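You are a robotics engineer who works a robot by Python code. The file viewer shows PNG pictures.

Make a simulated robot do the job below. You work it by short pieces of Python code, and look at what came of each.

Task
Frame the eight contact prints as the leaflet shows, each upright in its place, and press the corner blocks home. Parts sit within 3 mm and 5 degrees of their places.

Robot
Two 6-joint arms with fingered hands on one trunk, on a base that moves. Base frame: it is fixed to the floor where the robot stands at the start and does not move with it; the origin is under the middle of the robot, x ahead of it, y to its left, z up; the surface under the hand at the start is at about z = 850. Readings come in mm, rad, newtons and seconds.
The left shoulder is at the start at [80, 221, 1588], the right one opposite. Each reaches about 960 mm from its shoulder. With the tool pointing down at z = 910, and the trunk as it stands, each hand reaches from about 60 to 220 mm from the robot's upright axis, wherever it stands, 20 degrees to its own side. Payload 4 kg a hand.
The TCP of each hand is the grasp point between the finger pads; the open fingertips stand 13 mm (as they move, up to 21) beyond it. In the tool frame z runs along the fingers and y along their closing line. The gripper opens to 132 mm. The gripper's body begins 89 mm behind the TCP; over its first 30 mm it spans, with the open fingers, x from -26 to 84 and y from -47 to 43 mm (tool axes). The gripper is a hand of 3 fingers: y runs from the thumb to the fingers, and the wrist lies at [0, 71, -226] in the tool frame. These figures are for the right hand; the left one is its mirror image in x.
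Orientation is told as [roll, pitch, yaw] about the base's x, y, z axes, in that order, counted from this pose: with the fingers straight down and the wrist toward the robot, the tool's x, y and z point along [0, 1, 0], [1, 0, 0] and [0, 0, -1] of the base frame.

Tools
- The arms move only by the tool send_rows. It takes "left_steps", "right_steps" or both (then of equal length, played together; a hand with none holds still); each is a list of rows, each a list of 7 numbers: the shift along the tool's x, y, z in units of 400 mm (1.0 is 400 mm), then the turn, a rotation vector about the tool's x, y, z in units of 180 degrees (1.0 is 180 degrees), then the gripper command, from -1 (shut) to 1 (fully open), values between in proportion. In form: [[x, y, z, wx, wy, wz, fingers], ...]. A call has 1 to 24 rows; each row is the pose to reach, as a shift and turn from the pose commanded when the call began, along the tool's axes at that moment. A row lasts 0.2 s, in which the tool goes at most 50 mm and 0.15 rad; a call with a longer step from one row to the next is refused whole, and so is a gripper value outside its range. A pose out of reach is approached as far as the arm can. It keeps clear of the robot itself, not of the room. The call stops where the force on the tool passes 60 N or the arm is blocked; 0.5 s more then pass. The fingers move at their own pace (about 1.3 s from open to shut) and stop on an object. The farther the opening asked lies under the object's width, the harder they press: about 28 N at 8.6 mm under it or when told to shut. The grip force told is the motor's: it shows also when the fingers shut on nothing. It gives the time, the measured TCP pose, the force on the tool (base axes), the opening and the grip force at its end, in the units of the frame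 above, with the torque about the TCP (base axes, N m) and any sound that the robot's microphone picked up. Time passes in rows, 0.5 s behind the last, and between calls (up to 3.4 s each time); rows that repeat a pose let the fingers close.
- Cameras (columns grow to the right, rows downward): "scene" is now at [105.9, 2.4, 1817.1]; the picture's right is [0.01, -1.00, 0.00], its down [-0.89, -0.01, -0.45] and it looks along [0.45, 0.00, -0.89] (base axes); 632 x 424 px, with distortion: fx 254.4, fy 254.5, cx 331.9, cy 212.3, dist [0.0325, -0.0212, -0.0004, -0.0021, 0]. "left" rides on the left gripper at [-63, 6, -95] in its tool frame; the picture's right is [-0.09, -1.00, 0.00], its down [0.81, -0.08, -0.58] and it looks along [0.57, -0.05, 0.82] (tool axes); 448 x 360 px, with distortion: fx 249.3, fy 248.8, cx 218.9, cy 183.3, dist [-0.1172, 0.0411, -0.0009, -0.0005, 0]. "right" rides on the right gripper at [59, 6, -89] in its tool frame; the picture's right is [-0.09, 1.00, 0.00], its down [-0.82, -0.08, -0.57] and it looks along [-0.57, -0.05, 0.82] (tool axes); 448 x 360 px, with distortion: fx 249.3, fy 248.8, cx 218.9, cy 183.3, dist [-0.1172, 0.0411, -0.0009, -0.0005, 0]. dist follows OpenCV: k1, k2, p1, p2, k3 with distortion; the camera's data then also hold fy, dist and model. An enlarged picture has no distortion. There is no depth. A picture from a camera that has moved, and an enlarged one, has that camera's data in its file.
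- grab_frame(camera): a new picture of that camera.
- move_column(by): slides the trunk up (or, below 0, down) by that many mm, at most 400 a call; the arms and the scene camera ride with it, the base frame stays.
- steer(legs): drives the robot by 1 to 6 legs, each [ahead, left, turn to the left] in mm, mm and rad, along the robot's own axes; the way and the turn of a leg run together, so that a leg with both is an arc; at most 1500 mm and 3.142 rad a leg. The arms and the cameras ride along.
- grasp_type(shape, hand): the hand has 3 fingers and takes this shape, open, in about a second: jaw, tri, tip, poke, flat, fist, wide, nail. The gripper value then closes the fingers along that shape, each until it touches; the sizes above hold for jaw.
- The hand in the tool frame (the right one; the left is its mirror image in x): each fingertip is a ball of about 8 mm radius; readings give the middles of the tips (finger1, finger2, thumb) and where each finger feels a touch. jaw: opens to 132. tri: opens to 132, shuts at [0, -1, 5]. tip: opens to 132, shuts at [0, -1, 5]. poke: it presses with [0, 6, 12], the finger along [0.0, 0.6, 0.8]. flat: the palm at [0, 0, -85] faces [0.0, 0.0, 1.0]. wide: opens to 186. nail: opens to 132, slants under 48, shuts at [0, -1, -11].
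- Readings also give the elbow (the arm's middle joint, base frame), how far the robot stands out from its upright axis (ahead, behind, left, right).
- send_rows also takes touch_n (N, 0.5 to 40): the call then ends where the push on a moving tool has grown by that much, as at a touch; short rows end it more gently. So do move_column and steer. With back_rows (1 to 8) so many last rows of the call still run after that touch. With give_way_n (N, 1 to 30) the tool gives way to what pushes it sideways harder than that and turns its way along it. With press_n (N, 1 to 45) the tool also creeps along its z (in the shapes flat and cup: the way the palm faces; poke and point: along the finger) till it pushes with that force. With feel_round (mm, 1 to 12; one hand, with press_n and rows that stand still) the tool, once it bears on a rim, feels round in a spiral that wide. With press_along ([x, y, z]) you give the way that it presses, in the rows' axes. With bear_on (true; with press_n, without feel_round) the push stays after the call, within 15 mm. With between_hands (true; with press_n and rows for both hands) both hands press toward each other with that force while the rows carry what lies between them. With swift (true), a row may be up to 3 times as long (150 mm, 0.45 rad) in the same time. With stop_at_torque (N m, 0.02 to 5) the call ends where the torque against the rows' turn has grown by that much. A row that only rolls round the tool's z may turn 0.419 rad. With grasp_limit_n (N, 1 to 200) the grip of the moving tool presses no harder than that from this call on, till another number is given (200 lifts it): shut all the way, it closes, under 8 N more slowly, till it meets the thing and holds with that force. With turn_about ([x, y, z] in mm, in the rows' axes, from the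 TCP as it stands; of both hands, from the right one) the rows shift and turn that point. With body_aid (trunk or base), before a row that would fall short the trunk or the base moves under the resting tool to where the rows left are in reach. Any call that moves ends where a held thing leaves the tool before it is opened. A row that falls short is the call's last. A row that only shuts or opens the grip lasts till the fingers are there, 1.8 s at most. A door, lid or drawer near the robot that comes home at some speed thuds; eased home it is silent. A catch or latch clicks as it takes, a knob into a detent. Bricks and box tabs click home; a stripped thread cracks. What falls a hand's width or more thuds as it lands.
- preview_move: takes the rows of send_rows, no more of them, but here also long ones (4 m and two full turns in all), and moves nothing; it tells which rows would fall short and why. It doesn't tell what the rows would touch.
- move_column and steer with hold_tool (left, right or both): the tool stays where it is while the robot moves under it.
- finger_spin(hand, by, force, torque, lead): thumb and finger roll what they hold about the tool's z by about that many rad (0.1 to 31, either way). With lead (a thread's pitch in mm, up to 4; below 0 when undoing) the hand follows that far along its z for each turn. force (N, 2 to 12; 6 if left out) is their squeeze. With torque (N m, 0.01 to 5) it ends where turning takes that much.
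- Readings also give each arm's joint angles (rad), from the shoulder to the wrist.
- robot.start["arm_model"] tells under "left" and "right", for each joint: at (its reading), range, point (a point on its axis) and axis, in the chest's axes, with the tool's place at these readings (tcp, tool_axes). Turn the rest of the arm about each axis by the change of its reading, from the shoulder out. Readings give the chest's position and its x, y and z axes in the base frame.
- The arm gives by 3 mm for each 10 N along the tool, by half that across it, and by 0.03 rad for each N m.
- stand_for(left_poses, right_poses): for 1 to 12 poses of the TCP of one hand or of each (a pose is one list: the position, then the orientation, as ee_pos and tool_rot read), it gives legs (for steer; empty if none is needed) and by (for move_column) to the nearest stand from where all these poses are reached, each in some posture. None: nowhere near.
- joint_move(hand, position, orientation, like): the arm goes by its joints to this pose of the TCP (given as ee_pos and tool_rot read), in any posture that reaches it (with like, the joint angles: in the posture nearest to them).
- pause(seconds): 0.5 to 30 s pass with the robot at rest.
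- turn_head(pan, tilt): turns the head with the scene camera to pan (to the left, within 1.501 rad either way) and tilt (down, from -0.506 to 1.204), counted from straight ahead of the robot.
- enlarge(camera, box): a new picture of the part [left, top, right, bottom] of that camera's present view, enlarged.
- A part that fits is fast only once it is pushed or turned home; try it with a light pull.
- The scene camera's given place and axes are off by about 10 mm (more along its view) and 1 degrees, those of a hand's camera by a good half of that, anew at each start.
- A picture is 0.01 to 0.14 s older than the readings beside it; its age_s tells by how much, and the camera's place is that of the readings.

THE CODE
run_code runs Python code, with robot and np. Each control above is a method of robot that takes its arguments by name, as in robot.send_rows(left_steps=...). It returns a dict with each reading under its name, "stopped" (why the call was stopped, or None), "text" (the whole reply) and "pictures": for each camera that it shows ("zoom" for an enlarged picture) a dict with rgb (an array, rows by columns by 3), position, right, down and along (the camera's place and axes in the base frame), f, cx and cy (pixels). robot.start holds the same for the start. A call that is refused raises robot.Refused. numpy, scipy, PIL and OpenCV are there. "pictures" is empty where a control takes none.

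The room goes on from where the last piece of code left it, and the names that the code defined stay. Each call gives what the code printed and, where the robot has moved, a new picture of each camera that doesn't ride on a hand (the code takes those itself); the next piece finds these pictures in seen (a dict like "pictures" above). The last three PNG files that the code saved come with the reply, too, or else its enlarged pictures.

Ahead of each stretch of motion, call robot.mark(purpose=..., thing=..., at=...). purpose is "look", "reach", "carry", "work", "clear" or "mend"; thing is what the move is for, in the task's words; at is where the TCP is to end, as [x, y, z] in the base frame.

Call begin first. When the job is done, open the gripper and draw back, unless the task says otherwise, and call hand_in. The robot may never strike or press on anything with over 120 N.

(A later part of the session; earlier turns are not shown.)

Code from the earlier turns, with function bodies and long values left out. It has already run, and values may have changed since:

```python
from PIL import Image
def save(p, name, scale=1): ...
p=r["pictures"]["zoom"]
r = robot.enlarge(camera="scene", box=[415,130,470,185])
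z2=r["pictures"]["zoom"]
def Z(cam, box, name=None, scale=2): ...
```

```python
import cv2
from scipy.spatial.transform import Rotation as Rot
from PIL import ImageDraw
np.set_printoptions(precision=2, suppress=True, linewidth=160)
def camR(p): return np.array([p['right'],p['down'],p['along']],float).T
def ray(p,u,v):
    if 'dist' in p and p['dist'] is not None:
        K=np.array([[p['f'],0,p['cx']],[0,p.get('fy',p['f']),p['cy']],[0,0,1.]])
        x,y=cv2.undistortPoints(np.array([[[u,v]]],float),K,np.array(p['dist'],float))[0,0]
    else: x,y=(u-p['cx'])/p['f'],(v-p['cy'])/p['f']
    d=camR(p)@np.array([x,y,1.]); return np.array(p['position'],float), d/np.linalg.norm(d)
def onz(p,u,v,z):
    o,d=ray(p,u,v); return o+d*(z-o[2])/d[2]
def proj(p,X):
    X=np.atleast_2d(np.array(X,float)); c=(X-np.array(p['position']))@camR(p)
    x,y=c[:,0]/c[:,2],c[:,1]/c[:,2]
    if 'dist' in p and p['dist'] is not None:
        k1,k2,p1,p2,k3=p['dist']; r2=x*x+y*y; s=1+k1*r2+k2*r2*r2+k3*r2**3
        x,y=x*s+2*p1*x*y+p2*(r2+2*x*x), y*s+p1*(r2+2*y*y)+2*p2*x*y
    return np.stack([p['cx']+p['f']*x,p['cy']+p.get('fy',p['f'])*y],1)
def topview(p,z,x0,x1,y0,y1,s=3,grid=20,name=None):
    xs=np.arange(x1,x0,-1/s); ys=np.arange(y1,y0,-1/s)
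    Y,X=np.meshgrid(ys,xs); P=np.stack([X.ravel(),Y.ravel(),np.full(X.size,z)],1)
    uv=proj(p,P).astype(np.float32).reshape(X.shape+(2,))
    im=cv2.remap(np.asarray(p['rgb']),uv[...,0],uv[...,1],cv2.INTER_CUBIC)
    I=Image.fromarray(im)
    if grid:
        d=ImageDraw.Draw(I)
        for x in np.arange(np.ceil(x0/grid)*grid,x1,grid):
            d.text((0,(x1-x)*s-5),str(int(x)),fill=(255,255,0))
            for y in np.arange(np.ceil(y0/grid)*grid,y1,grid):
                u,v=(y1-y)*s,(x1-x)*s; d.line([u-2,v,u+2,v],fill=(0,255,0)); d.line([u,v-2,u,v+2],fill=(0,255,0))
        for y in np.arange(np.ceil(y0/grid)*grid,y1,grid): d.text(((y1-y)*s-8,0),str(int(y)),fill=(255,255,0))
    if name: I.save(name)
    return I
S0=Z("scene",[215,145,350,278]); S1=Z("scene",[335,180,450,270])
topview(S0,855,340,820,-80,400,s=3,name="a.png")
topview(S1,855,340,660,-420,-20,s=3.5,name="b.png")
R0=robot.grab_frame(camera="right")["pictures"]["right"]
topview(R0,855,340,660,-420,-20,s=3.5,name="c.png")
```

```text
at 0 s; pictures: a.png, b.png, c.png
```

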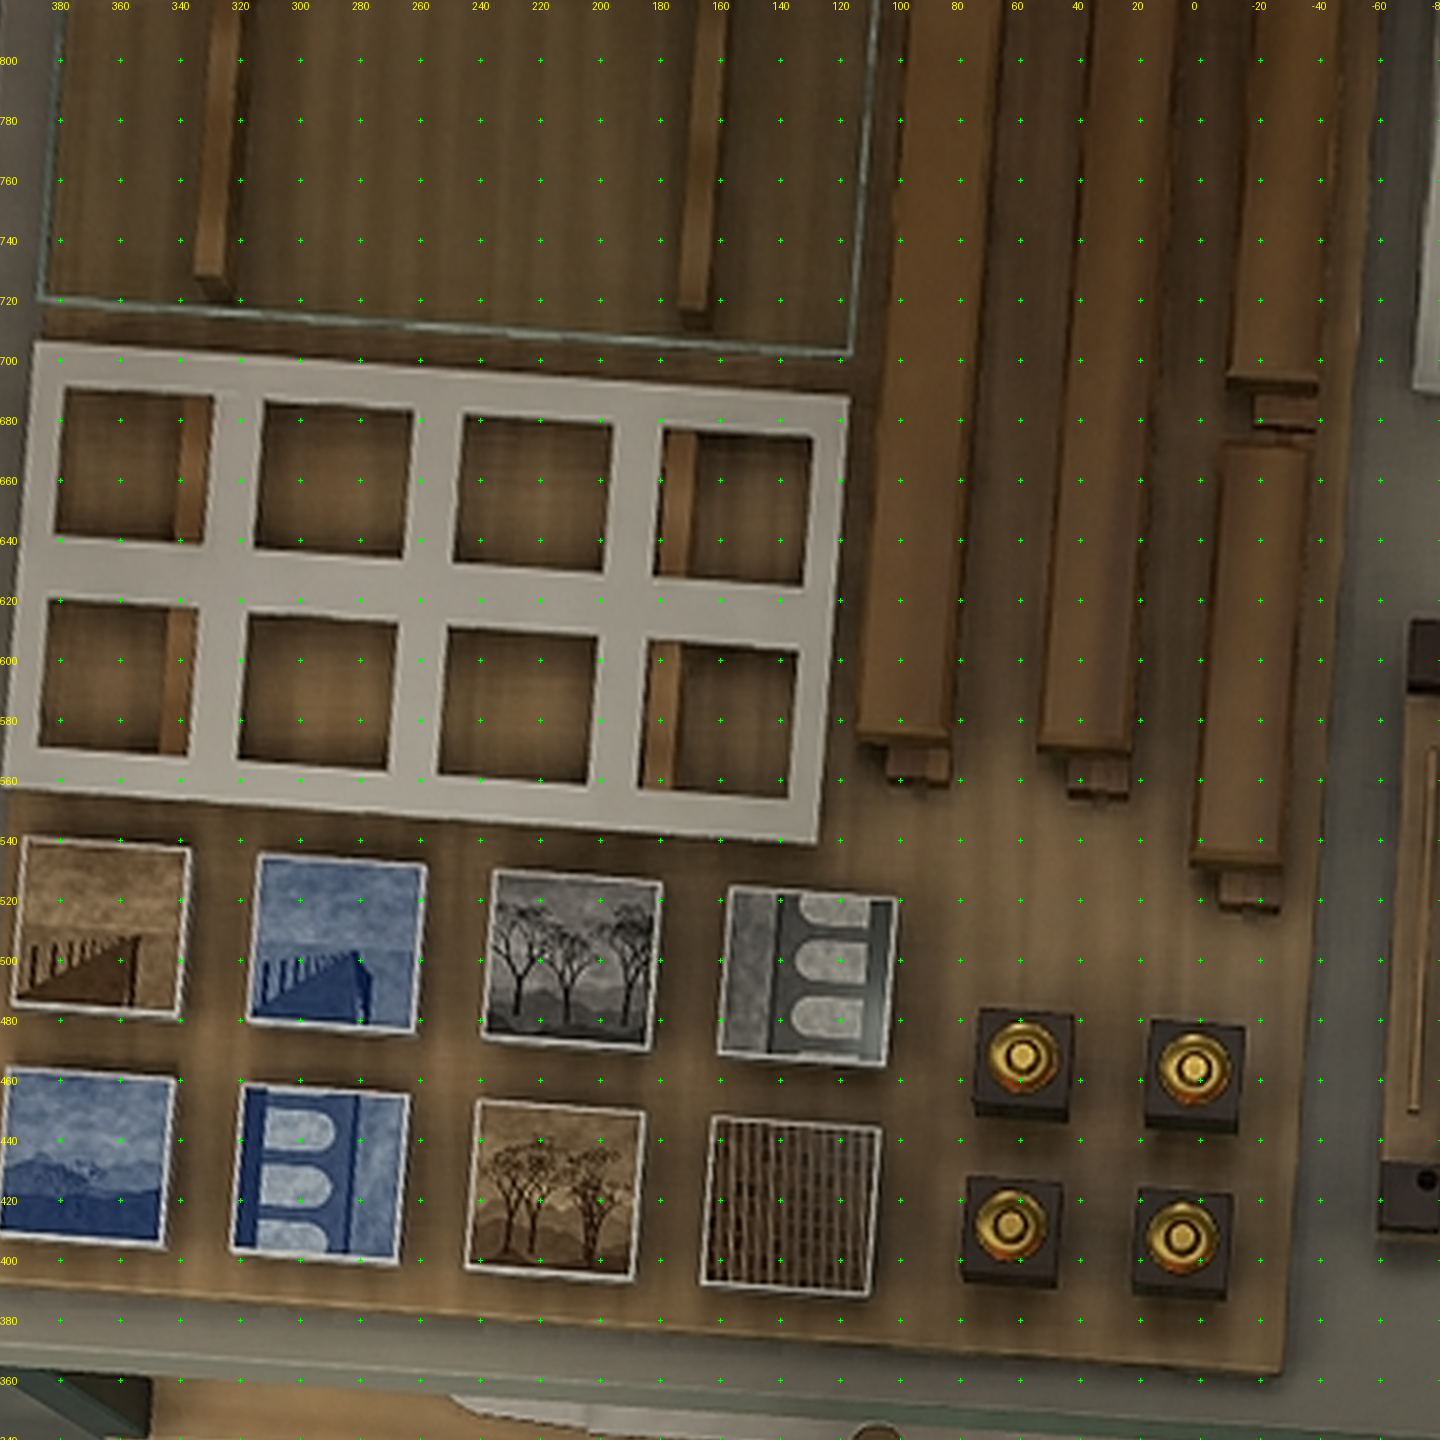

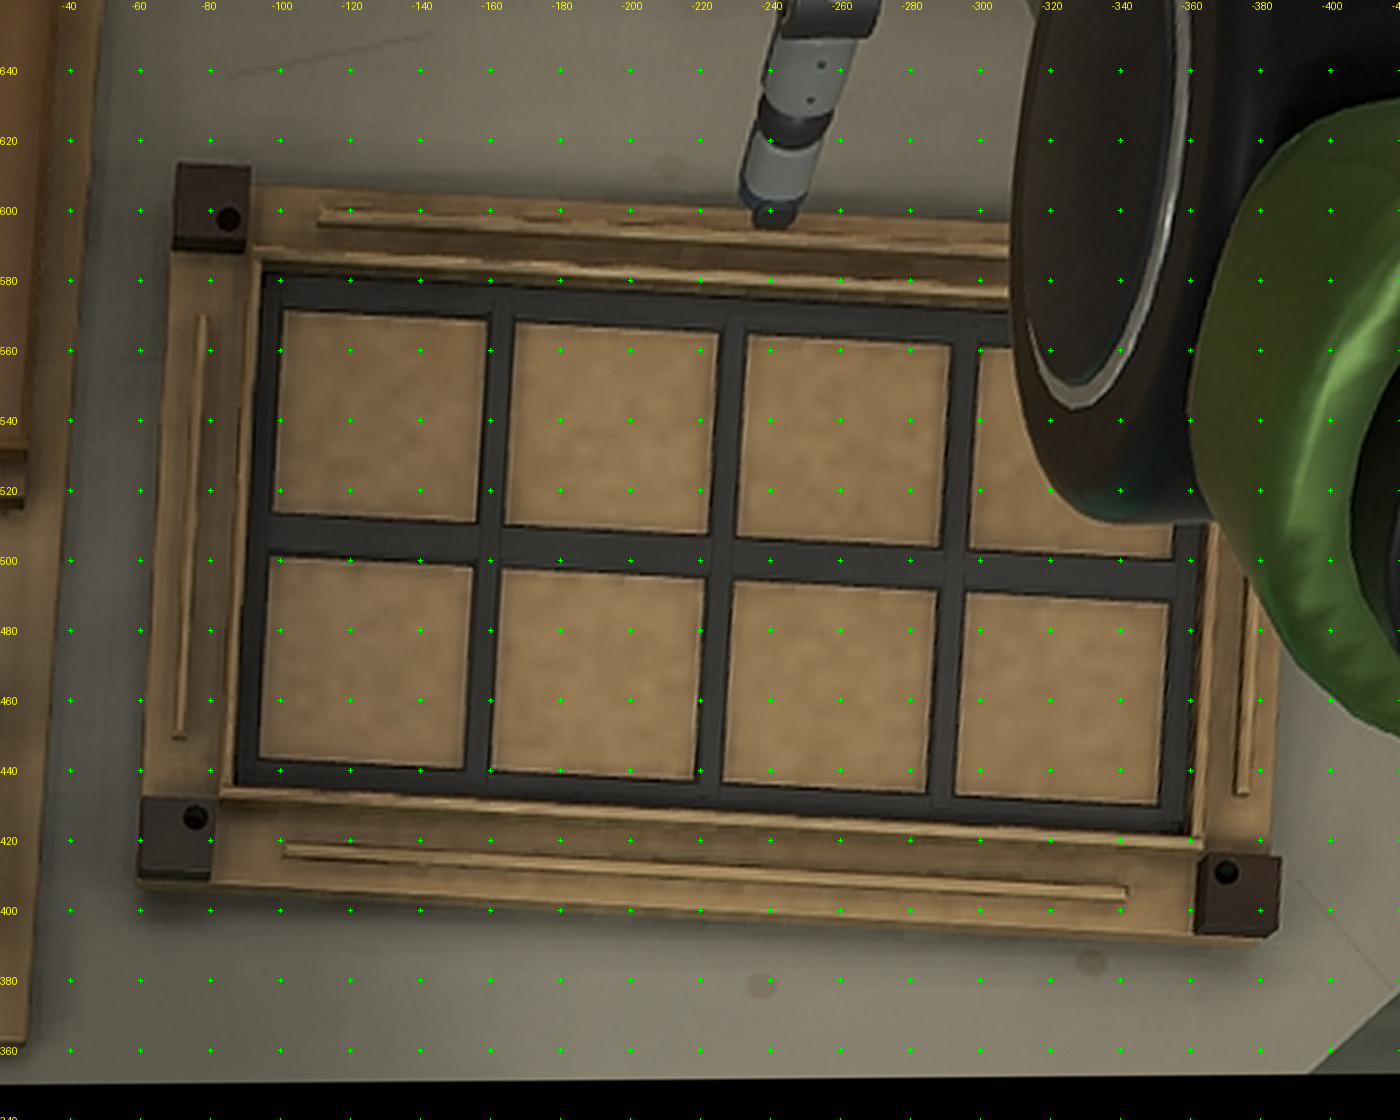

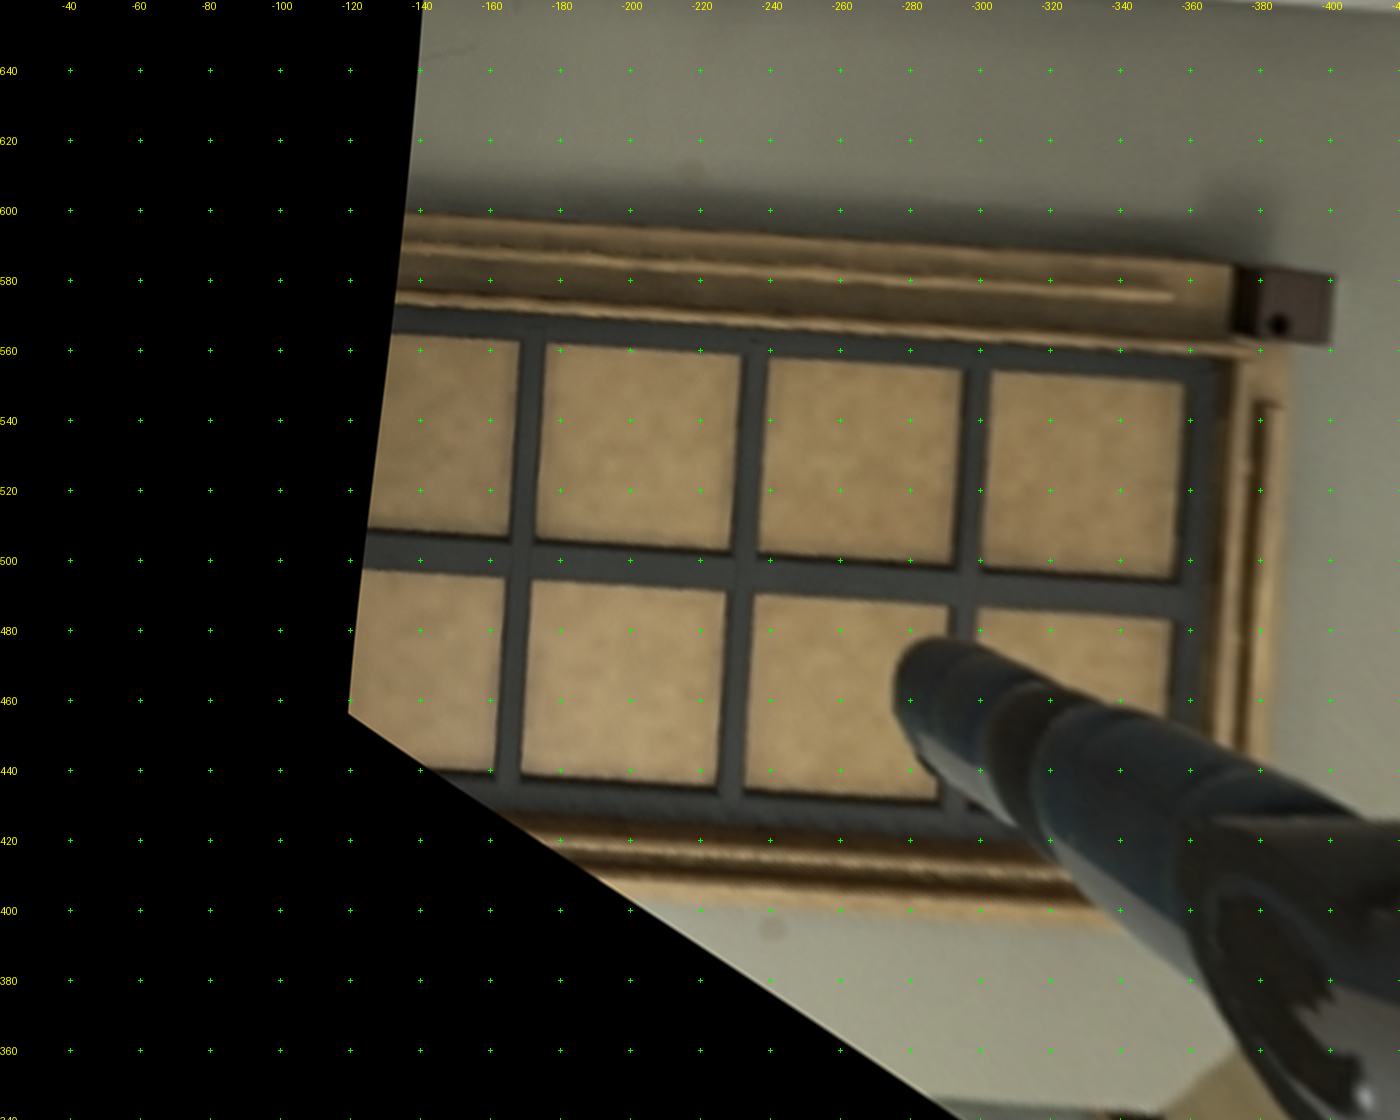

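```python
from scipy.optimize import least_squares
AM=robot.start["arm_model"]
R_DOWN=np.array([[0,1,0],[1,0,0],[0,0,-1.]]).T
def Rrpy(rpy): return Rot.from_euler('xyz',rpy).as_matrix()@R_DOWN
def rpy_of(R): return Rot.from_matrix(R@R_DOWN.T).as_euler('xyz')
def rodr(a,t):
    K=np.array([[0,-a[2],a[1]],[a[2],0,-a[0]],[-a[1],a[0],0]]); return np.eye(3)+np.sin(t)*K+(1-np.cos(t))*K@K
IDX=[0,1,3,4,5,6]
def fk(hand,q,full=False):
    m=AM[hand]; R=np.eye(3); t=np.zeros(3); pts=[];axs=[]
    for i in IDX:
        a=np.array(m['axis'][i]); a=a/np.linalg.norm(a); p=np.array(m['point'][i])
        pts.append(R@p+t); axs.append(R@a)
        Ri=rodr(a,q[i]-m['at'][i]); t=R@(p-Ri@p)+t; R=R@Ri
    P=R@np.array(m['tcp'])+t; Rt=R@np.array(m['tool_axes']).T
    return (P,Rt,np.array(pts),np.array(axs)) if full else (P,Rt)
def ik(hand,P,R,q0,chest,it=60):
    m=AM[hand]; lo=np.array([r[0] for r in m['range']]); hi=np.array([r[1] for r in m['range']])
    q=np.array(q0,float); Pc=np.array(P)-chest
    for k in range(it):
        p,Rt,pts,axs=fk(hand,q,True)
        e=np.r_[(Pc-p)/300,Rot.from_matrix(R@Rt.T).as_rotvec()]
        if np.linalg.norm(e)<1e-4: break
        J=np.vstack([np.cross(axs,p-pts).T/300,axs.T])
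        dq=J.T@np.linalg.solve(J@J.T+1e-4*np.eye(6),e); s=min(1,0.4/np.abs(dq).max())
        q[IDX]+=dq*s; q=np.clip(q,lo,hi)
    marg=np.minimum(q-lo,hi-q)[IDX].min()
    return q,np.linalg.norm(e),marg
qR0=np.array(robot.start['right_joint angles']); qL0=np.array(robot.start['left_joint angles'])
places={'pr_far_left':(510,365,868),'pr_near_left':(432,370,868),'pr_near_r':(418,136,868),'mat':(618,255,872),'glass':(780,247,872),'rail1':(700,90,868),'rail4':(760,-27,868),'blk':(410,5,868),'fr_bl':(595,-85,872),'fr_fl':(424,-76,872),'fr_c':(500,-225,872),'fr_fr':(408,-370,872),'fr_br':(578,-380,872)}
yaws=np.arange(-180,181,15)
for hand,q0 in (('right',qR0),('left',qL0)):
  for dz in (-100,-200,-300):
    print(hand,dz,' '.join('%4d'%y for y in yaws))
    chest=np.array([4.4,1.8,1587.3+dz])
    for n,P in places.items():
        s=[]
        for y in yaws:
            best=-1
            sg=1 if hand=='right' else -1
            for qs in ([0,0.5,0,1.2,0,-1.5,sg*np.radians(y)*0.9],[0,0.5,0,1.2,0,-1.5,-sg*np.radians(y)*0.9]):
                q,e,mg=ik(hand,P,Rrpy([0,0,np.radians(y)]),qs,chest,30)
                if e<2e-3: best=max(best,mg)
            s.append('   .' if best<0 else '%4.1f'%best)
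        print('%-12s'%n,' '.join(s))
```

```text
2    .
fr_fr         0.4  0.5  0.4  0.3  0.1    .    .    .    .    .    .    .    .    .    .    .    .  0.1  0.3  0.5  0.5  0.3    .  0.1  0.4
fr_br         0.2  0.5  0.6  0.4  0.3  0.2  0.0    .    .    .    .    .    .    .    .    .  0.1  0.2  0.4  0.5  0.6  0.4  0.1    .  0.2
right -300 -180 -165 -150 -135 -120 -105  -90  -75  -60  -45  -30  -15    0   15   30   45   60   75   90  105  120  135  150  165  180
pr_far_left   0.5  0.7  0.4  0.1  0.0  0.3  0.6  0.5    .    .    .    .    .    .    .    .    .    .    .    .    .    .    .    .  0.5
pr_near_left  0.6  0.7  0.4  0.1    .  0.2  0.5  0.7  0.6  0.5  0.3    .    .    .    .    .    .    .    .    .    .    .  0.4  0.5  0.6
pr_near_r     0.3  0.4  0.1    .  0.1  0.3  0.4  0.2  0.1    .    .    .    .    .    .    .    .    .    .    .    .    .  0.1  0.2  0.3
mat           0.7  0.4  0.1    .  0.3  0.6  0.7  0.4    .    .    .    .    .    .    .    .    .    .    .    .    .    .    .  0.6  0.7
glass           .    .    .    .    .    .    .    .    .    .    .    .    .    .    .    .    .    .    .    .    .    .    .    .    .
rail1         0.4  0.1    .  0.2  0.5  0.7  0.6  0.5    .    .    .    .    .    .    .    .    .    .    .    .  0.3  0.5  0.6  0.7  0.4
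rail4         0.2    .  0.2  0.5  0.7  0.6  0.3    .    .    .    .    .    .    .    .    .    .    .    .    .  0.3  0.6  0.7  0.5  0.2
blk           0.3  0.2    .  0.0  0.3  0.3  0.2  0.1    .    .    .    .    .    .    .    .    .    .    .    .    .    .  0.1  0.2  0.3
fr_bl         0.1    .  0.1  0.4  0.4  0.3  0.1  0.0    .    .    .    .    .    .    .    .    .    .    .  0.0  0.1  0.3  0.4  0.4  0.1
fr_fl         0.2    .    .  0.2  0.3  0.2  0.1    .    .    .    .    .    .    .    .    .    .    .    .    .    .  0.1  0.2  0.3  0.2
fr_c            .  0.1  0.3  0.3  0.2  0.0    .    .    .    .    .    .    .    .    .    .    .    .    .  0.0  0.2  0.3  0.3  0.1    .
fr_fr         0.2  0.3  0.2  0.0    .    .    .    .    .    .    .    .    .    .    .    .    .    .  0.1  0.2  0.3  0.2    .  0.0  0.2
fr_br         0.2  0.4  0.4  0.2  0.1    .    .    .    .    .    .    .    .    .    .    .    .  0.0  0.2  0.3  0.4  0.3  0.1    .  0.2
left -100 -180 -165 -150 -135 -120 -105  -90  -75  -60  -45  -30  -15    0   15   30   45   60   75   90  105  120  135  150  165  180
pr_far_left   0.3    .  0.2  0.5  0.8  0.7  0.5  0.4  0.2  0.1    .    .    .    .    .    .    .  0.0  0.2  0.3  0.5  0.6  0.8  0.7  0.3
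pr_near_left  0.4  0.1  0.0  0.4  0.7  0.7  0.5  0.4  0.2  0.1    .    .    .    .    .    .    .    .  0.1  0.2  0.4  0.5  0.7  0.8  0.4
pr_near_r     0.2  0.6  0.7  0.6  0.4  0.3  0.1    .    .    .    .    .    .    .    .    .  0.1  0.3  0.4  0.6  0.7  0.6  0.3    .  0.2
mat             .  0.2  0.5  0.8  0.8  0.6  0.5  0.3  0.2  0.2  0.2    .    .    .  0.2  0.2  0.2  0.3  0.4  0.5  0.7  0.8  0.7  0.3    .
glass           .    .    .    .    .    .    .    .    .    .    .    .    .    .    .    .    .    .    .    .    .    .    .    .    .
rail1         0.2  0.6  0.6  0.4    .    .    .    .    .    .    .    .    .    .    .    .    .    .    .    .  0.5  0.7  0.4    .  0.2
rail4           .    .    .    .    .    .    .    .    .    .    .    .    .    .    .    .    .    .    .    .    .    .    .    .    .
blk           0.7  0.7  0.6  0.4  0.3  0.1    .    .    .    .    .    .    .    .  0.0  0.2  0.3  0.5  0.7  0.8  0.5  0.2    .  0.3  0.7
fr_bl         0.6  0.9  0.8  0.6  0.3    .    .    .    .    .    .    .    .    .    .    .  0.4  0.6  0.8  0.9  0.6  0.2    .  0.3  0.6
fr_fl         0.8  0.7  0.5  0.4  0.2  0.1    .    .    .    .    .    .    .  0.0  0.1  0.3  0.4  0.6  0.8  0.7  0.3    .  0.1  0.5  0.8
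fr_c          0.8  0.6  0.4    .    .    .    .    .    .    .    .    .    .    .    .    .  0.5  0.7  0.8  0.6  0.2    .  0.3  0.7  0.8
fr_fr           .    .    .    .    .    .    .    .    .    .    .    .    .    .    .    .    .    .    .    .    .    .    .    .    .
fr_br           .    .    .    .    .    .    .    .    .    .    .    .    .    .    .    .    .    .    .    .    .    .    .    .    .
left -200 -180 -165 -150 -135 -120 -105  -90  -75  -60  -45  -30  -15    0   15   30   45   60   75   90  105  120  135  150  165  180
pr_far_left   0.2    .  0.1  0.4  0.6  0.5  0.3  0.1  0.0    .    .    .    .    .    .    .    .    .    .  0.1  0.2  0.4  0.5  0.5  0.2
pr_near_left  0.3  0.0  0.0  0.3  0.5  0.5  0.3  0.1    .    .    .    .    .    .    .    .    .    .    .    .  0.1  0.3  0.5  0.5  0.3
pr_near_r     0.2  0.4  0.5  0.4  0.2  0.1    .    .    .    .    .    .    .    .    .    .    .  0.0  0.2  0.4  0.5  0.4  0.2    .  0.2
mat             .  0.1  0.4  0.7  0.5  0.4  0.2  0.1    .    .    .    .    .    .    .    .    .  0.0  0.2  0.3  0.5  0.6  0.5  0.2    .
glass           .  0.2  0.6  0.5    .    .    .    .    .    .    .    .    .    .    .    .    .    .    .    .    .  0.4  0.6  0.3    .
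rail1         0.1  0.5  0.7  0.7  0.6  0.4  0.4    .    .    .    .    .    .    .    .    .    .  0.4  0.5  0.6  0.8  0.6  0.3    .  0.1
rail4         0.2    .    .    .    .    .    .    .    .    .    .    .    .    .    .    .    .    .    .    .    .    .  0.2  0.0  0.2
blk           0.5  0.5  0.3  0.2  0.0    .    .    .    .    .    .    .    .    .    .    .  0.1  0.3  0.4  0.6  0.4  0.1    .  0.2  0.5
fr_bl         0.5  0.7  0.6  0.4  0.3  0.2  0.1  0.1    .    .    .    .    .  0.1  0.1  0.2  0.3  0.5  0.6  0.7  0.5  0.2    .  0.2  0.5
fr_fl         0.6  0.4  0.3  0.1  0.0    .    .    .    .    .    .    .    .    .    .  0.1  0.2  0.4  0.5  0.5  0.2    .  0.1  0.4  0.6
fr_c          0.7  0.6  0.5  0.3  0.2  0.2    .    .    .    .    .    .    .  0.2  0.3  0.4  0.5  0.6  0.7  0.5  0.1    .  0.2  0.5  0.7
fr_fr         0.6    .    .    .    .    .    .    .    .    .    .    .    .    .    .  0.2  0.6  0.8  0.5  0.2    .  0.2  0.6  0.7  0.6
fr_br           .    .    .    .    .    .    .    .    .    .    .    .    .    .    .    .    .    .    .    .    .    .    .    .    .
left -300 -180 -165 -150 -135 -120 -105  -90  -75  -60  -45  -30  -15    0   15   30   45   60   75   90  105  120  135  150  165  180
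pr_far_left   0.2    .  0.1  0.3  0.3  0.2  0.1    .    .    .    .    .    .    .    .    .    .    .    .    .  0.0  0.2  0.3  0.4  0.2
pr_near_left  0.2    .    .  0.2  0.3  0.2  0.1    .    .    .    .    .    .    .    .    .    .    .    .    .    .  0.1  0.2  0.3  0.2
pr_near_r     0.1  0.2  0.3  0.1    .    .    .    .    .    .    .    .    .    .    .    .    .    .    .  0.1  0.2  0.2  0.1    .  0.1
mat             .  0.1  0.3  0.4  0.3  0.2  0.0    .    .    .    .    .    .    .    .    .    .    .    .  0.1  0.3  0.4  0.4  0.2    .
glass           .  0.1  0.4  0.7  0.6  0.5    .    .    .    .    .    .    .    .    .    .    .    .    .  0.4  0.6  0.7  0.5  0.2    .
rail1         0.1  0.4  0.6  0.5  0.3  0.2  0.1  0.0    .  0.0    .    .    .    .    .    .  0.1  0.2  0.3  0.4  0.5  0.5  0.2    .  0.1
rail4         0.3  0.6  0.6    .    .    .    .    .    .    .    .    .    .    .    .    .    .    .    .  0.5  0.7  0.4  0.1    .  0.3
blk           0.4  0.2  0.1    .    .    .    .    .    .    .    .    .    .    .    .    .    .  0.0  0.2  0.3  0.3  0.1    .  0.2  0.4
fr_bl         0.4  0.5  0.4  0.2  0.1    .    .    .    .    .    .    .    .    .    .    .  0.1  0.2  0.4  0.5  0.4  0.1    .  0.1  0.4
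fr_fl         0.3  0.2  0.1    .    .    .    .    .    .    .    .    .    .    .    .    .  0.0  0.2  0.3  0.4  0.2    .  0.0  0.3  0.3
fr_c          0.5  0.4  0.3  0.1  0.0    .    .    .    .    .    .    .    .    .  0.0  0.2  0.3  0.4  0.5  0.4  0.1    .  0.2  0.4  0.5
fr_fr         0.5  0.4  0.3    .    .    .    .    .    .    .    .    .    .    .  0.3  0.4  0.5  0.6  0.4  0.1    .  0.2  0.5  0.6  0.5
fr_br           .    .    .    .    .    .    .    .    .    .    .    .    .    .    .    .    .    .    .    .    .    .    .    .    .
at 0 s; pictures: none, as the robot has not moved
```

```python
def table(hand,dz,places,off=(0,0),tilt=(0,0)):
    print(hand,dz,off,' '*2,' '.join('%4d'%y for y in yaws))
    chest=np.array([4.4+off[0],1.8+off[1],1587.3+dz])
    for n,P in places.items():
        s=[]
        for y in yaws:
            best=-1
            for qs in ([0,0.5,0,1.2,0,-1.5,np.radians(y)*0.9],[0,0.5,0,1.2,0,-1.5,-np.radians(y)*0.9]):
                q,e,mg=ik(hand,P,Rrpy([0,0,np.radians(y)]),qs,chest,30)
                if e<2e-3: best=max(best,mg)
            s.append('   .' if best<0 else '%4.1f'%best)
        print('%-20s'%n,' '.join(s))
table('right',-100,places); table('right',-170,places)
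```

```text
right -100 (0, 0)    -180 -165 -150 -135 -120 -105  -90  -75  -60  -45  -30  -15    0   15   30   45   60   75   90  105  120  135  150  165  180
pr_far_left             .    .    .    .    .    .    .    .    .    .    .    .    .    .    .    .    .    .    .    .    .    .    .    .    .
pr_near_left            .    .    .    .    .    .    .    .    .    .    .    .    .    .    .    .    .    .    .    .    .    .    .    .    .
pr_near_r             0.8  0.6  0.3    .  0.2  0.5  0.8  0.7  0.5  0.4  0.3  0.1  0.0    .    .    .    .    .  0.0  0.1  0.2  0.4  0.5  0.7  0.8
mat                     .    .    .    .    .    .    .    .    .    .    .    .    .    .    .    .    .    .    .    .    .    .    .    .    .
glass                   .    .    .    .    .    .    .    .    .    .    .    .    .    .    .    .    .    .    .    .    .    .    .    .    .
rail1                   .    .    .    .    .    .    .    .    .    .    .    .    .    .    .    .    .    .    .    .    .    .    .    .    .
rail4                   .    .    .    .    .    .    .    .    .    .    .    .    .    .    .    .    .    .    .    .    .    .    .    .    .
blk                   0.7  0.4    .  0.1  0.5  0.8  0.7  0.5  0.3  0.2  0.0    .    .    .    .    .    .    .    .  0.1  0.2  0.4  0.6  0.7  0.7
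fr_bl                 0.2    .  0.2  0.6  0.9  0.7  0.6  0.4  0.3  0.2  0.1  0.1  0.1  0.1  0.1  0.1  0.1  0.2  0.3  0.4  0.6  0.7  0.9  0.6  0.2
fr_fl                 0.4  0.1  0.1  0.4  0.7  0.7  0.5  0.3  0.2  0.0    .    .    .    .    .    .    .    .  0.0  0.2  0.3  0.5  0.7  0.7  0.4
fr_c                    .  0.3  0.6  0.8  0.6  0.4  0.3  0.1  0.0    .    .    .    .    .    .    .  0.0  0.2  0.3  0.5  0.6  0.8  0.6  0.2    .
fr_fr                 0.5  0.7  0.7  0.5  0.3  0.2  0.0    .    .    .    .    .    .    .    .  0.1  0.2  0.4  0.5  0.7  0.7  0.4  0.0  0.1  0.5
fr_br                 0.3  0.6  0.8  0.7  0.5  0.4  0.3  0.2  0.1  0.1  0.0  0.0  0.0  0.1  0.1  0.2  0.3  0.4  0.6  0.7  0.8  0.5  0.2    .  0.3
right -170 (0, 0)    -180 -165 -150 -135 -120 -105  -90  -75  -60  -45  -30  -15    0   15   30   45   60   75   90  105  120  135  150  165  180
pr_far_left             .    .    .    .    .    .    .    .    .    .    .    .    .    .    .    .    .    .    .    .    .    .    .    .    .
pr_near_left            .  0.4  0.6  0.2    .  0.3  0.6  0.4    .    .    .    .    .    .    .    .    .    .    .    .    .    .    .    .    .
pr_near_r             0.6  0.5  0.2    .  0.2  0.5  0.7  0.5  0.4  0.2  0.1    .    .    .    .    .    .    .    .    .  0.1  0.2  0.3  0.5  0.6
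mat                     .    .    .    .    .    .    .    .    .    .    .    .    .    .    .    .    .    .    .    .    .    .    .    .    .
glass                   .    .    .    .    .    .    .    .    .    .    .    .    .    .    .    .    .    .    .    .    .    .    .    .    .
rail1                 0.5  0.2    .  0.4  0.5    .    .    .    .    .    .    .    .    .    .    .    .    .    .    .    .    .    .  0.3  0.5
rail4                 0.4    .  0.3    .    .    .    .    .    .    .    .    .    .    .    .    .    .    .    .    .    .    .    .    .  0.4
blk                   0.6  0.3    .  0.1  0.4  0.7  0.5  0.3  0.2  0.0    .    .    .    .    .    .    .    .    .    .  0.1  0.2  0.4  0.6  0.6
fr_bl                 0.2    .  0.2  0.5  0.7  0.5  0.4  0.3  0.1  0.0    .    .    .    .    .    .    .  0.0  0.1  0.3  0.4  0.6  0.7  0.5  0.2
fr_fl                 0.4  0.0  0.0  0.3  0.6  0.5  0.4  0.2  0.0    .    .    .    .    .    .    .    .    .    .  0.0  0.2  0.4  0.5  0.6  0.4
fr_c                    .  0.2  0.5  0.6  0.4  0.3  0.1    .    .    .    .    .    .    .    .    .    .    .  0.1  0.3  0.5  0.6  0.5  0.2    .
fr_fr                 0.4  0.5  0.5  0.3  0.2  0.0    .    .    .    .    .    .    .    .    .    .  0.0  0.2  0.4  0.5  0.5  0.3    .  0.1  0.4
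fr_br                 0.2  0.5  0.7  0.5  0.4  0.2  0.1    .    .    .    .    .    .    .    .  0.0  0.1  0.3  0.4  0.6  0.7  0.4  0.1    .  0.2
at 0 s; pictures: none, as the robot has not moved
```

```python
p=Z("scene",[303,205,345,233],"a.png",2.3)
p=Z("scene",[343,205,391,258],"b.png",2.3)
p=Z("scene",[288,232,344,270],"c.png",2.3)
```

```text
at 0 s; pictures: a.png, b.png, c.png
```

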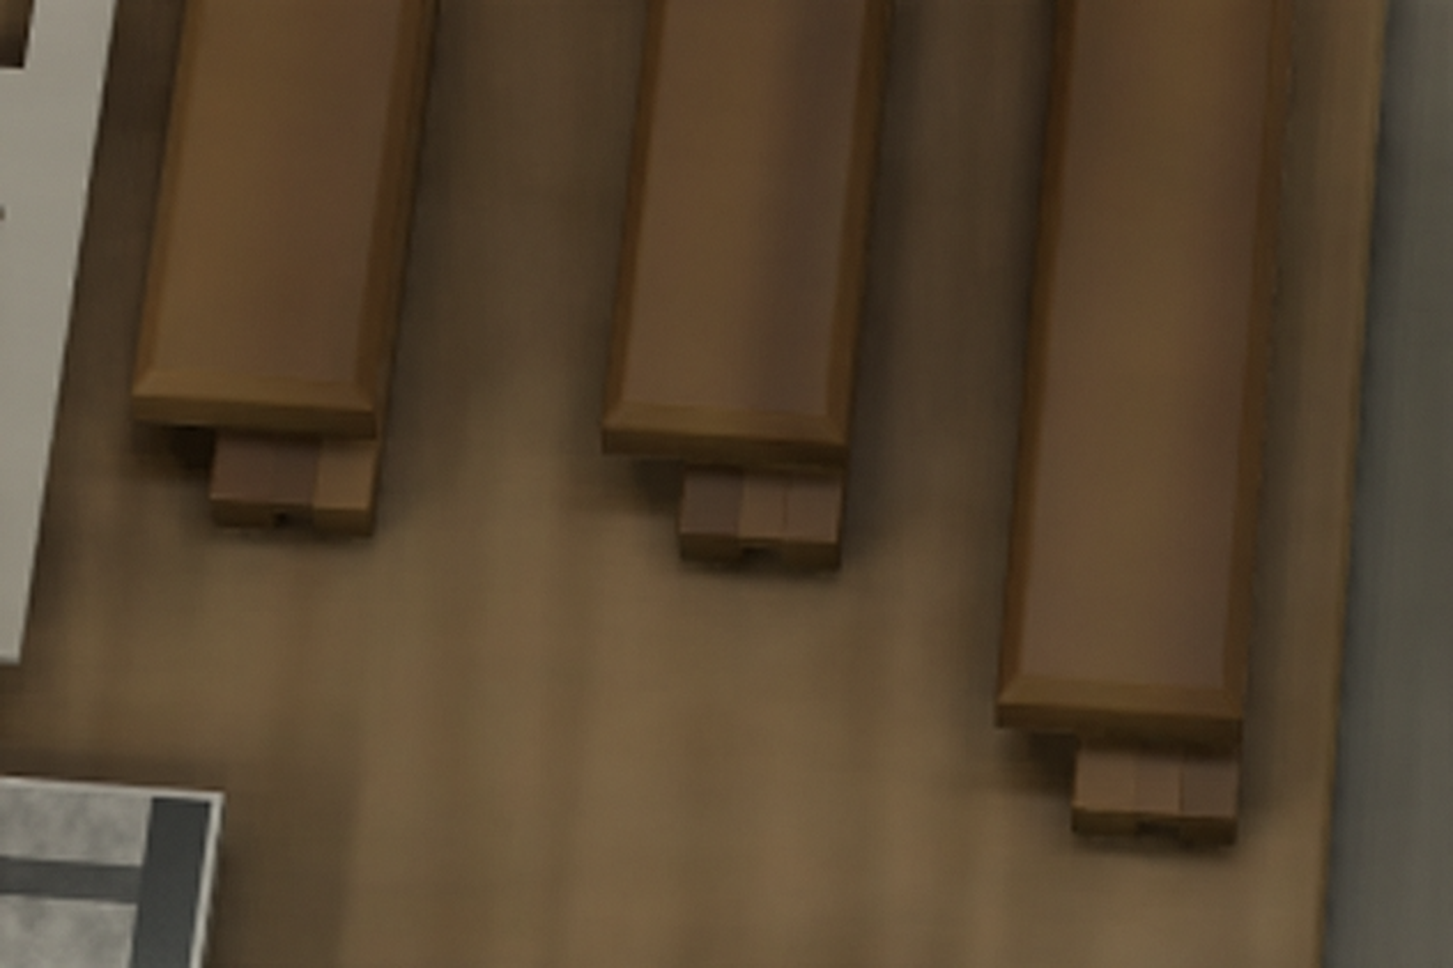

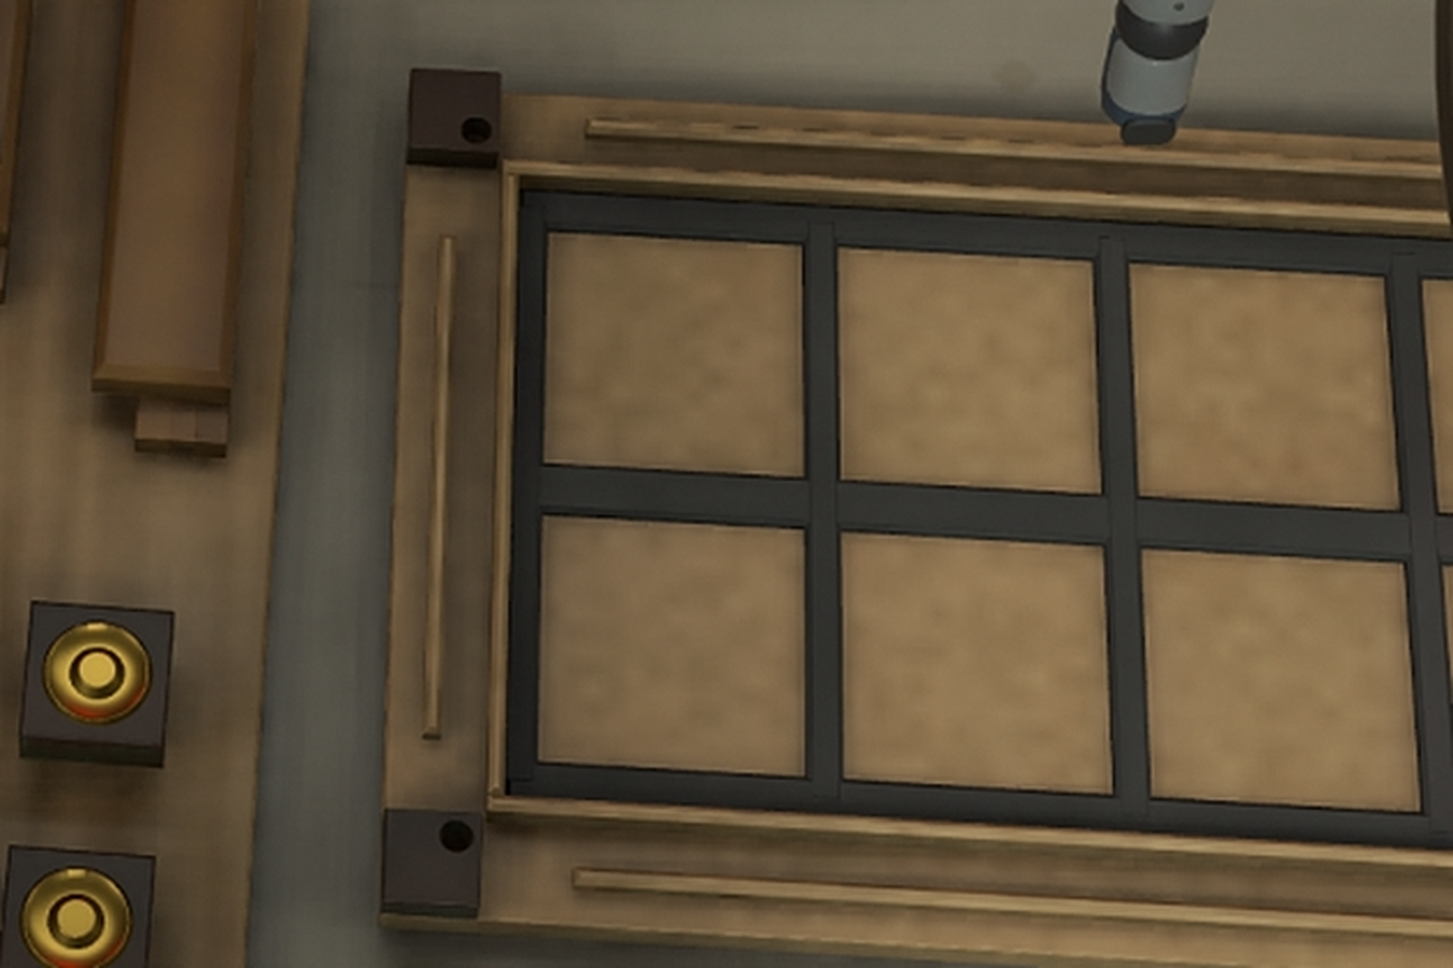

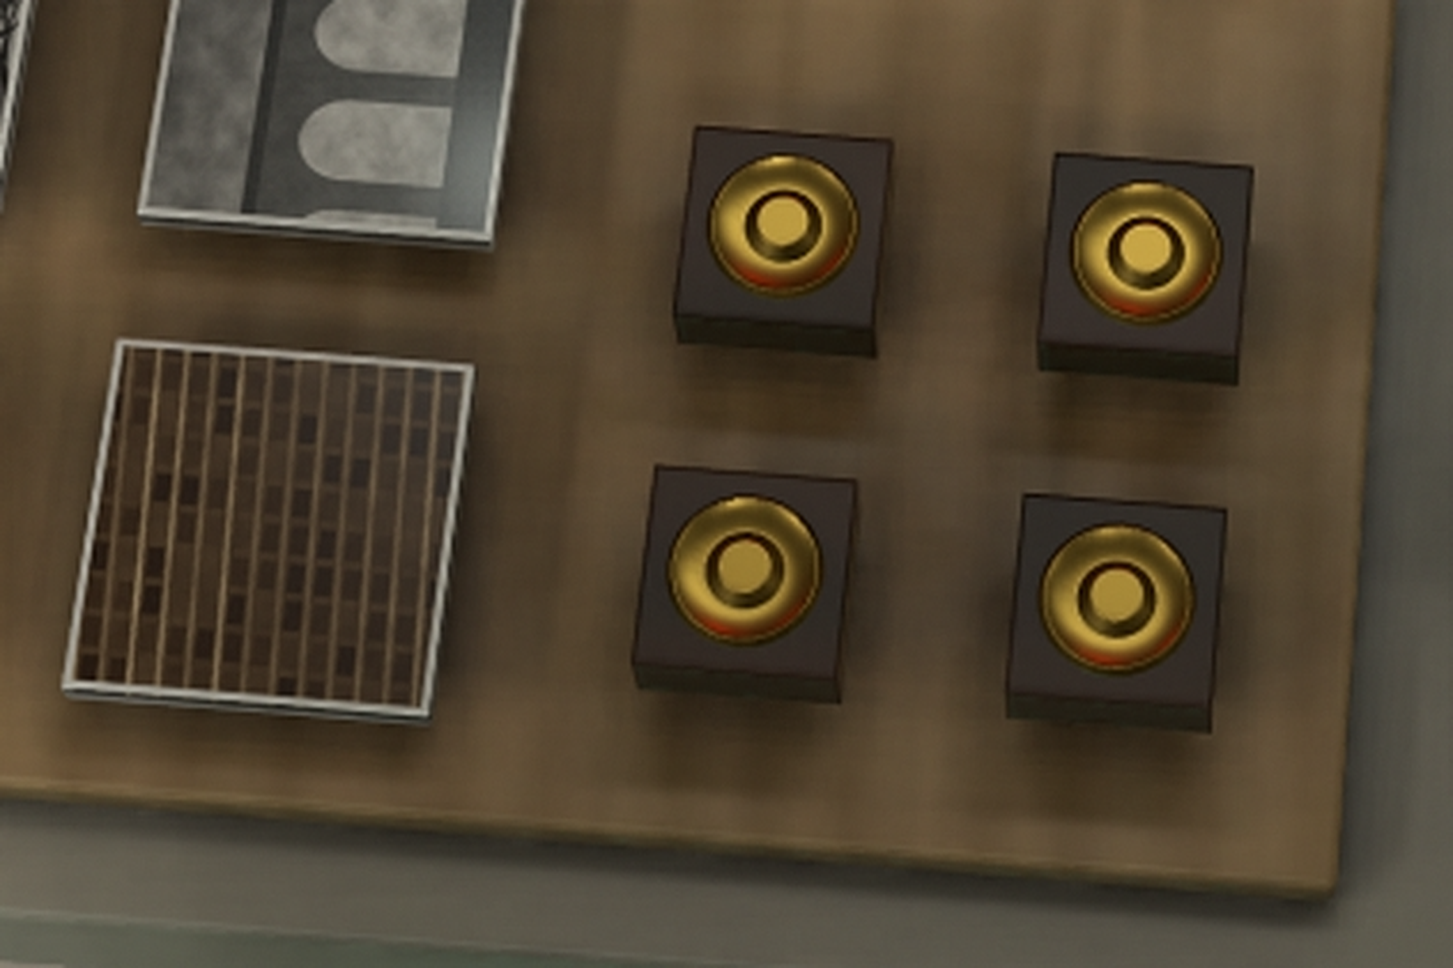

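```python
pl=Z("right",[296,136,336,168],"a.png",3)
pf=Z("scene",[285,244,311,262],"b.png",2)
pl2=Z("right",[275,226,305,252],"c.png",3)
```

```text
at 0 s; pictures: a.png, b.png, c.png
```

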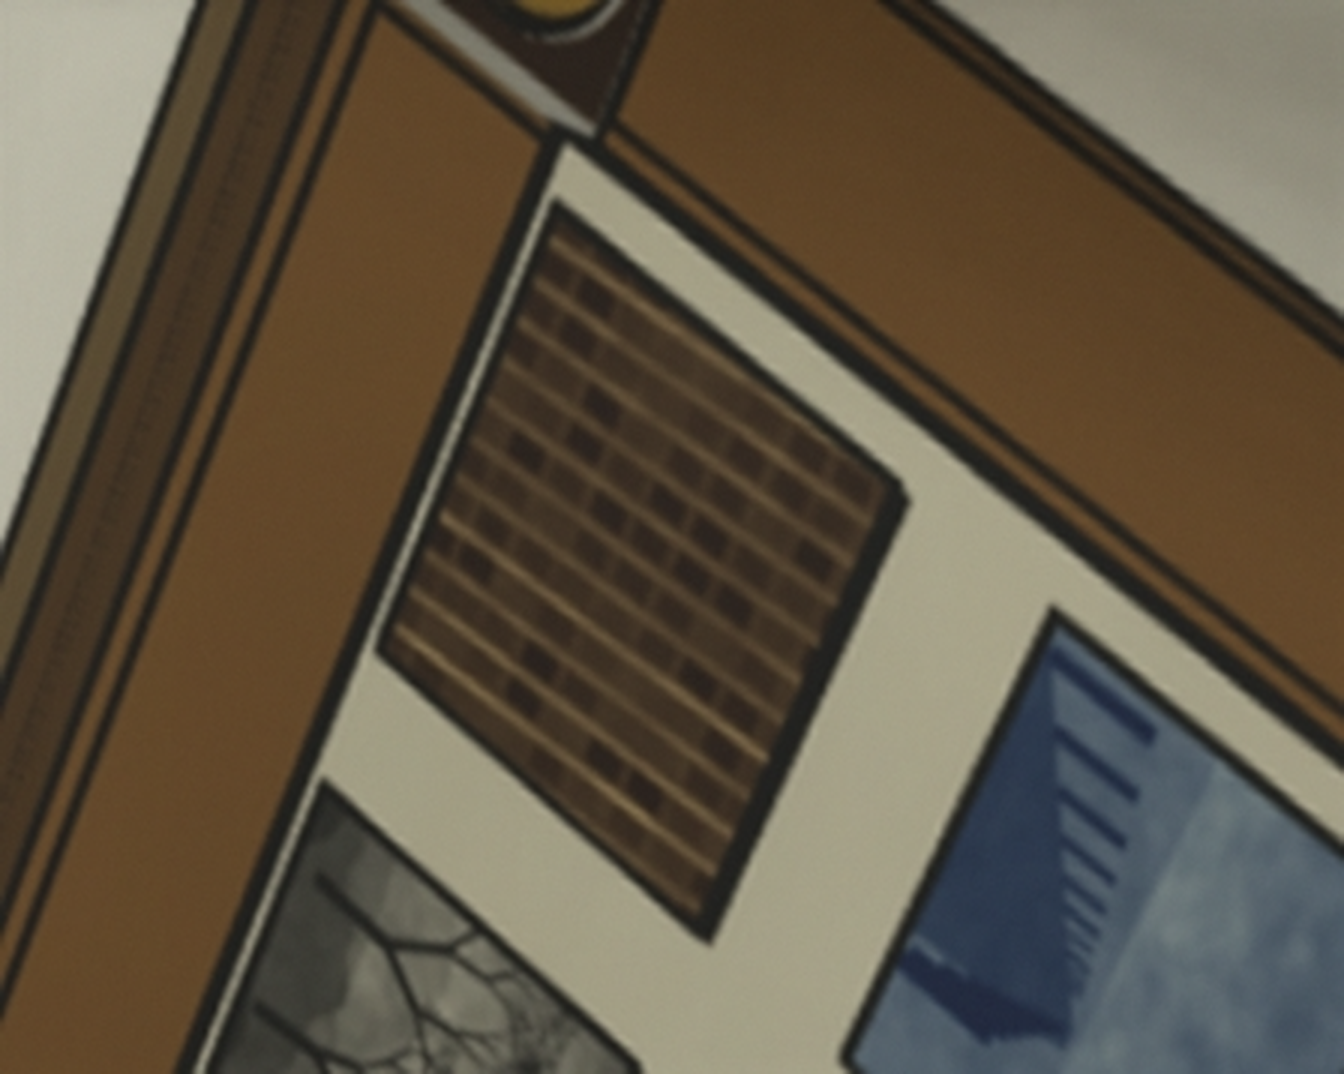

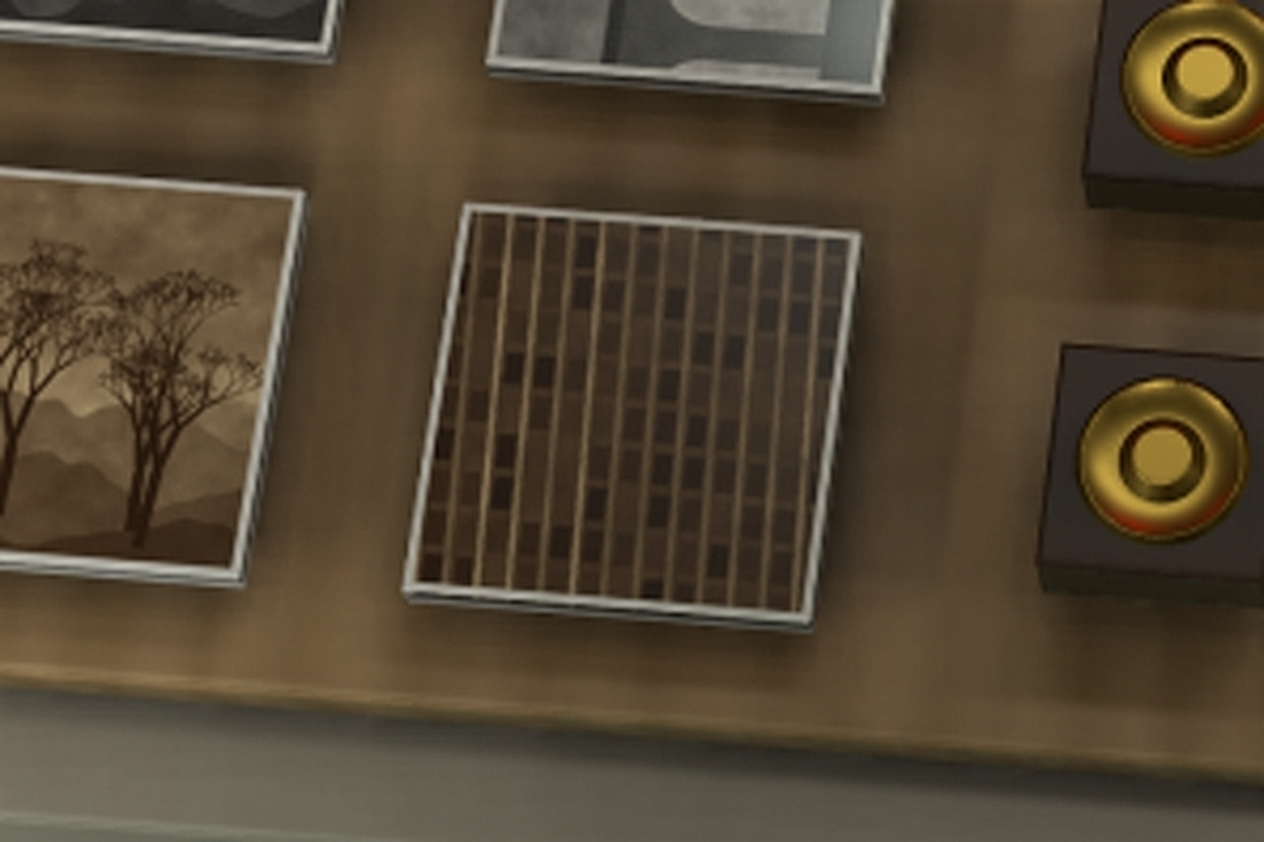

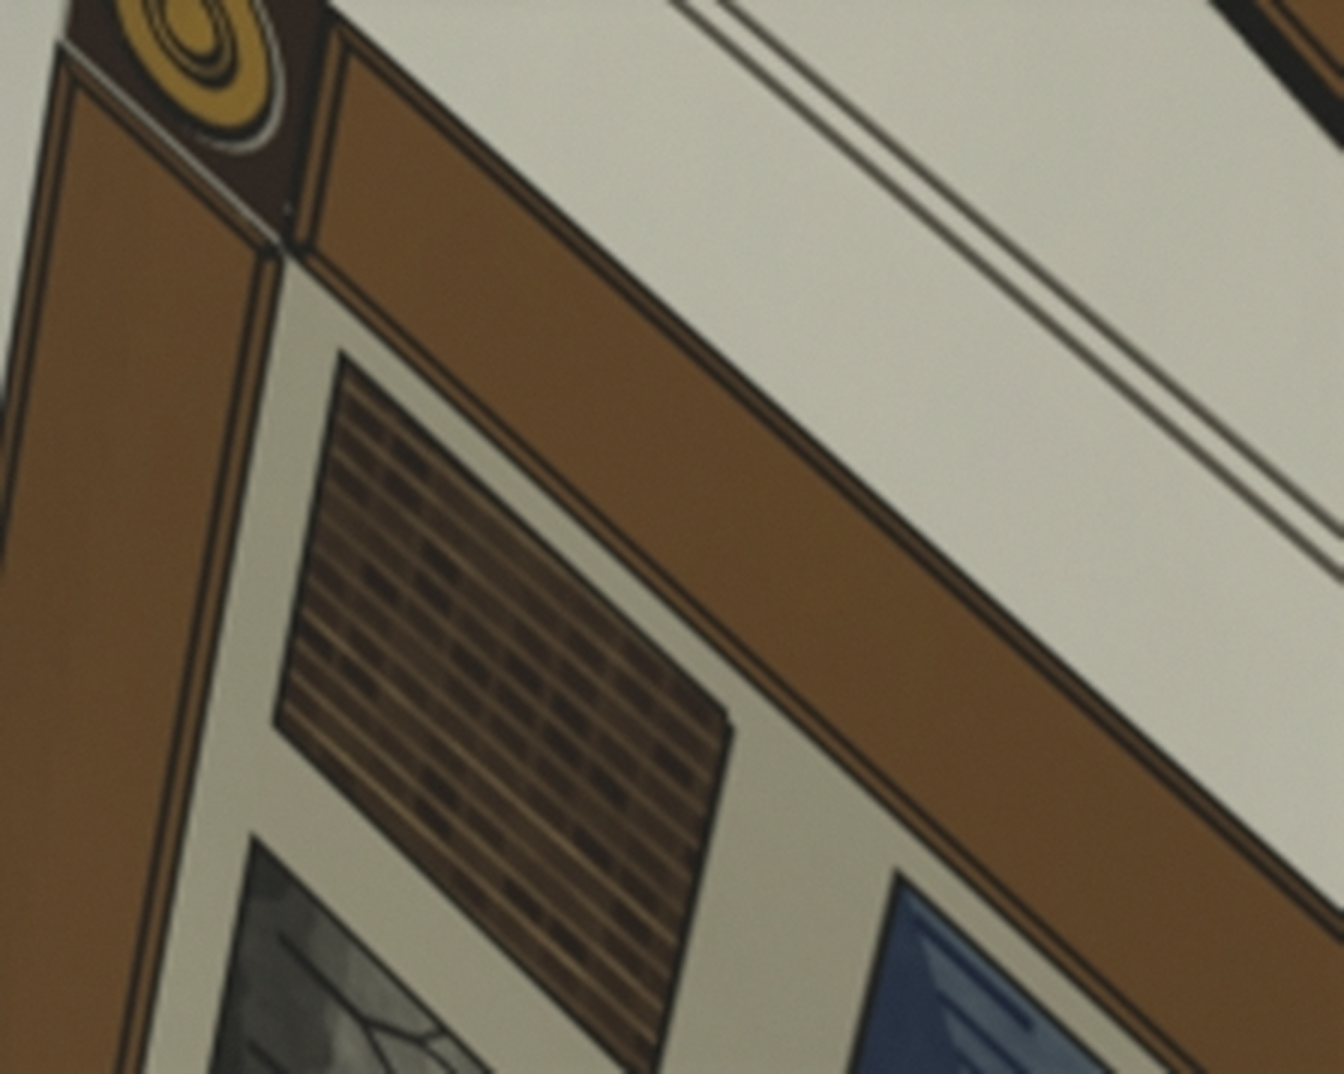

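```python
def rect(p,quad,sc,n=500):
    H=cv2.getPerspectiveTransform(np.float32(quad)/sc,np.float32([[0,0],[n,0],[n,n],[0,n]]))
    return cv2.warpPerspective(np.asarray(p['rgb']),H,(n,n),flags=cv2.INTER_CUBIC)
A=rect(pl,[[900,490],[705,935],[382,650],[555,205]],3)   # TL,TR,BR,BL as the leaflet shows it
B=rect(pf,[[478,222],[845,250],[798,605],[422,575]],2)
def nrm(a): g=cv2.cvtColor(a,cv2.COLOR_RGB2GRAY).astype(float); g=(g-g.mean())/g.std(); return np.clip(128+45*g,0,255).astype(np.uint8)
Image.fromarray(np.hstack([nrm(A),nrm(B),nrm(B)[::-1,::-1]])).save("a.png")
```

```text
at 0 s; pictures: a.png
```

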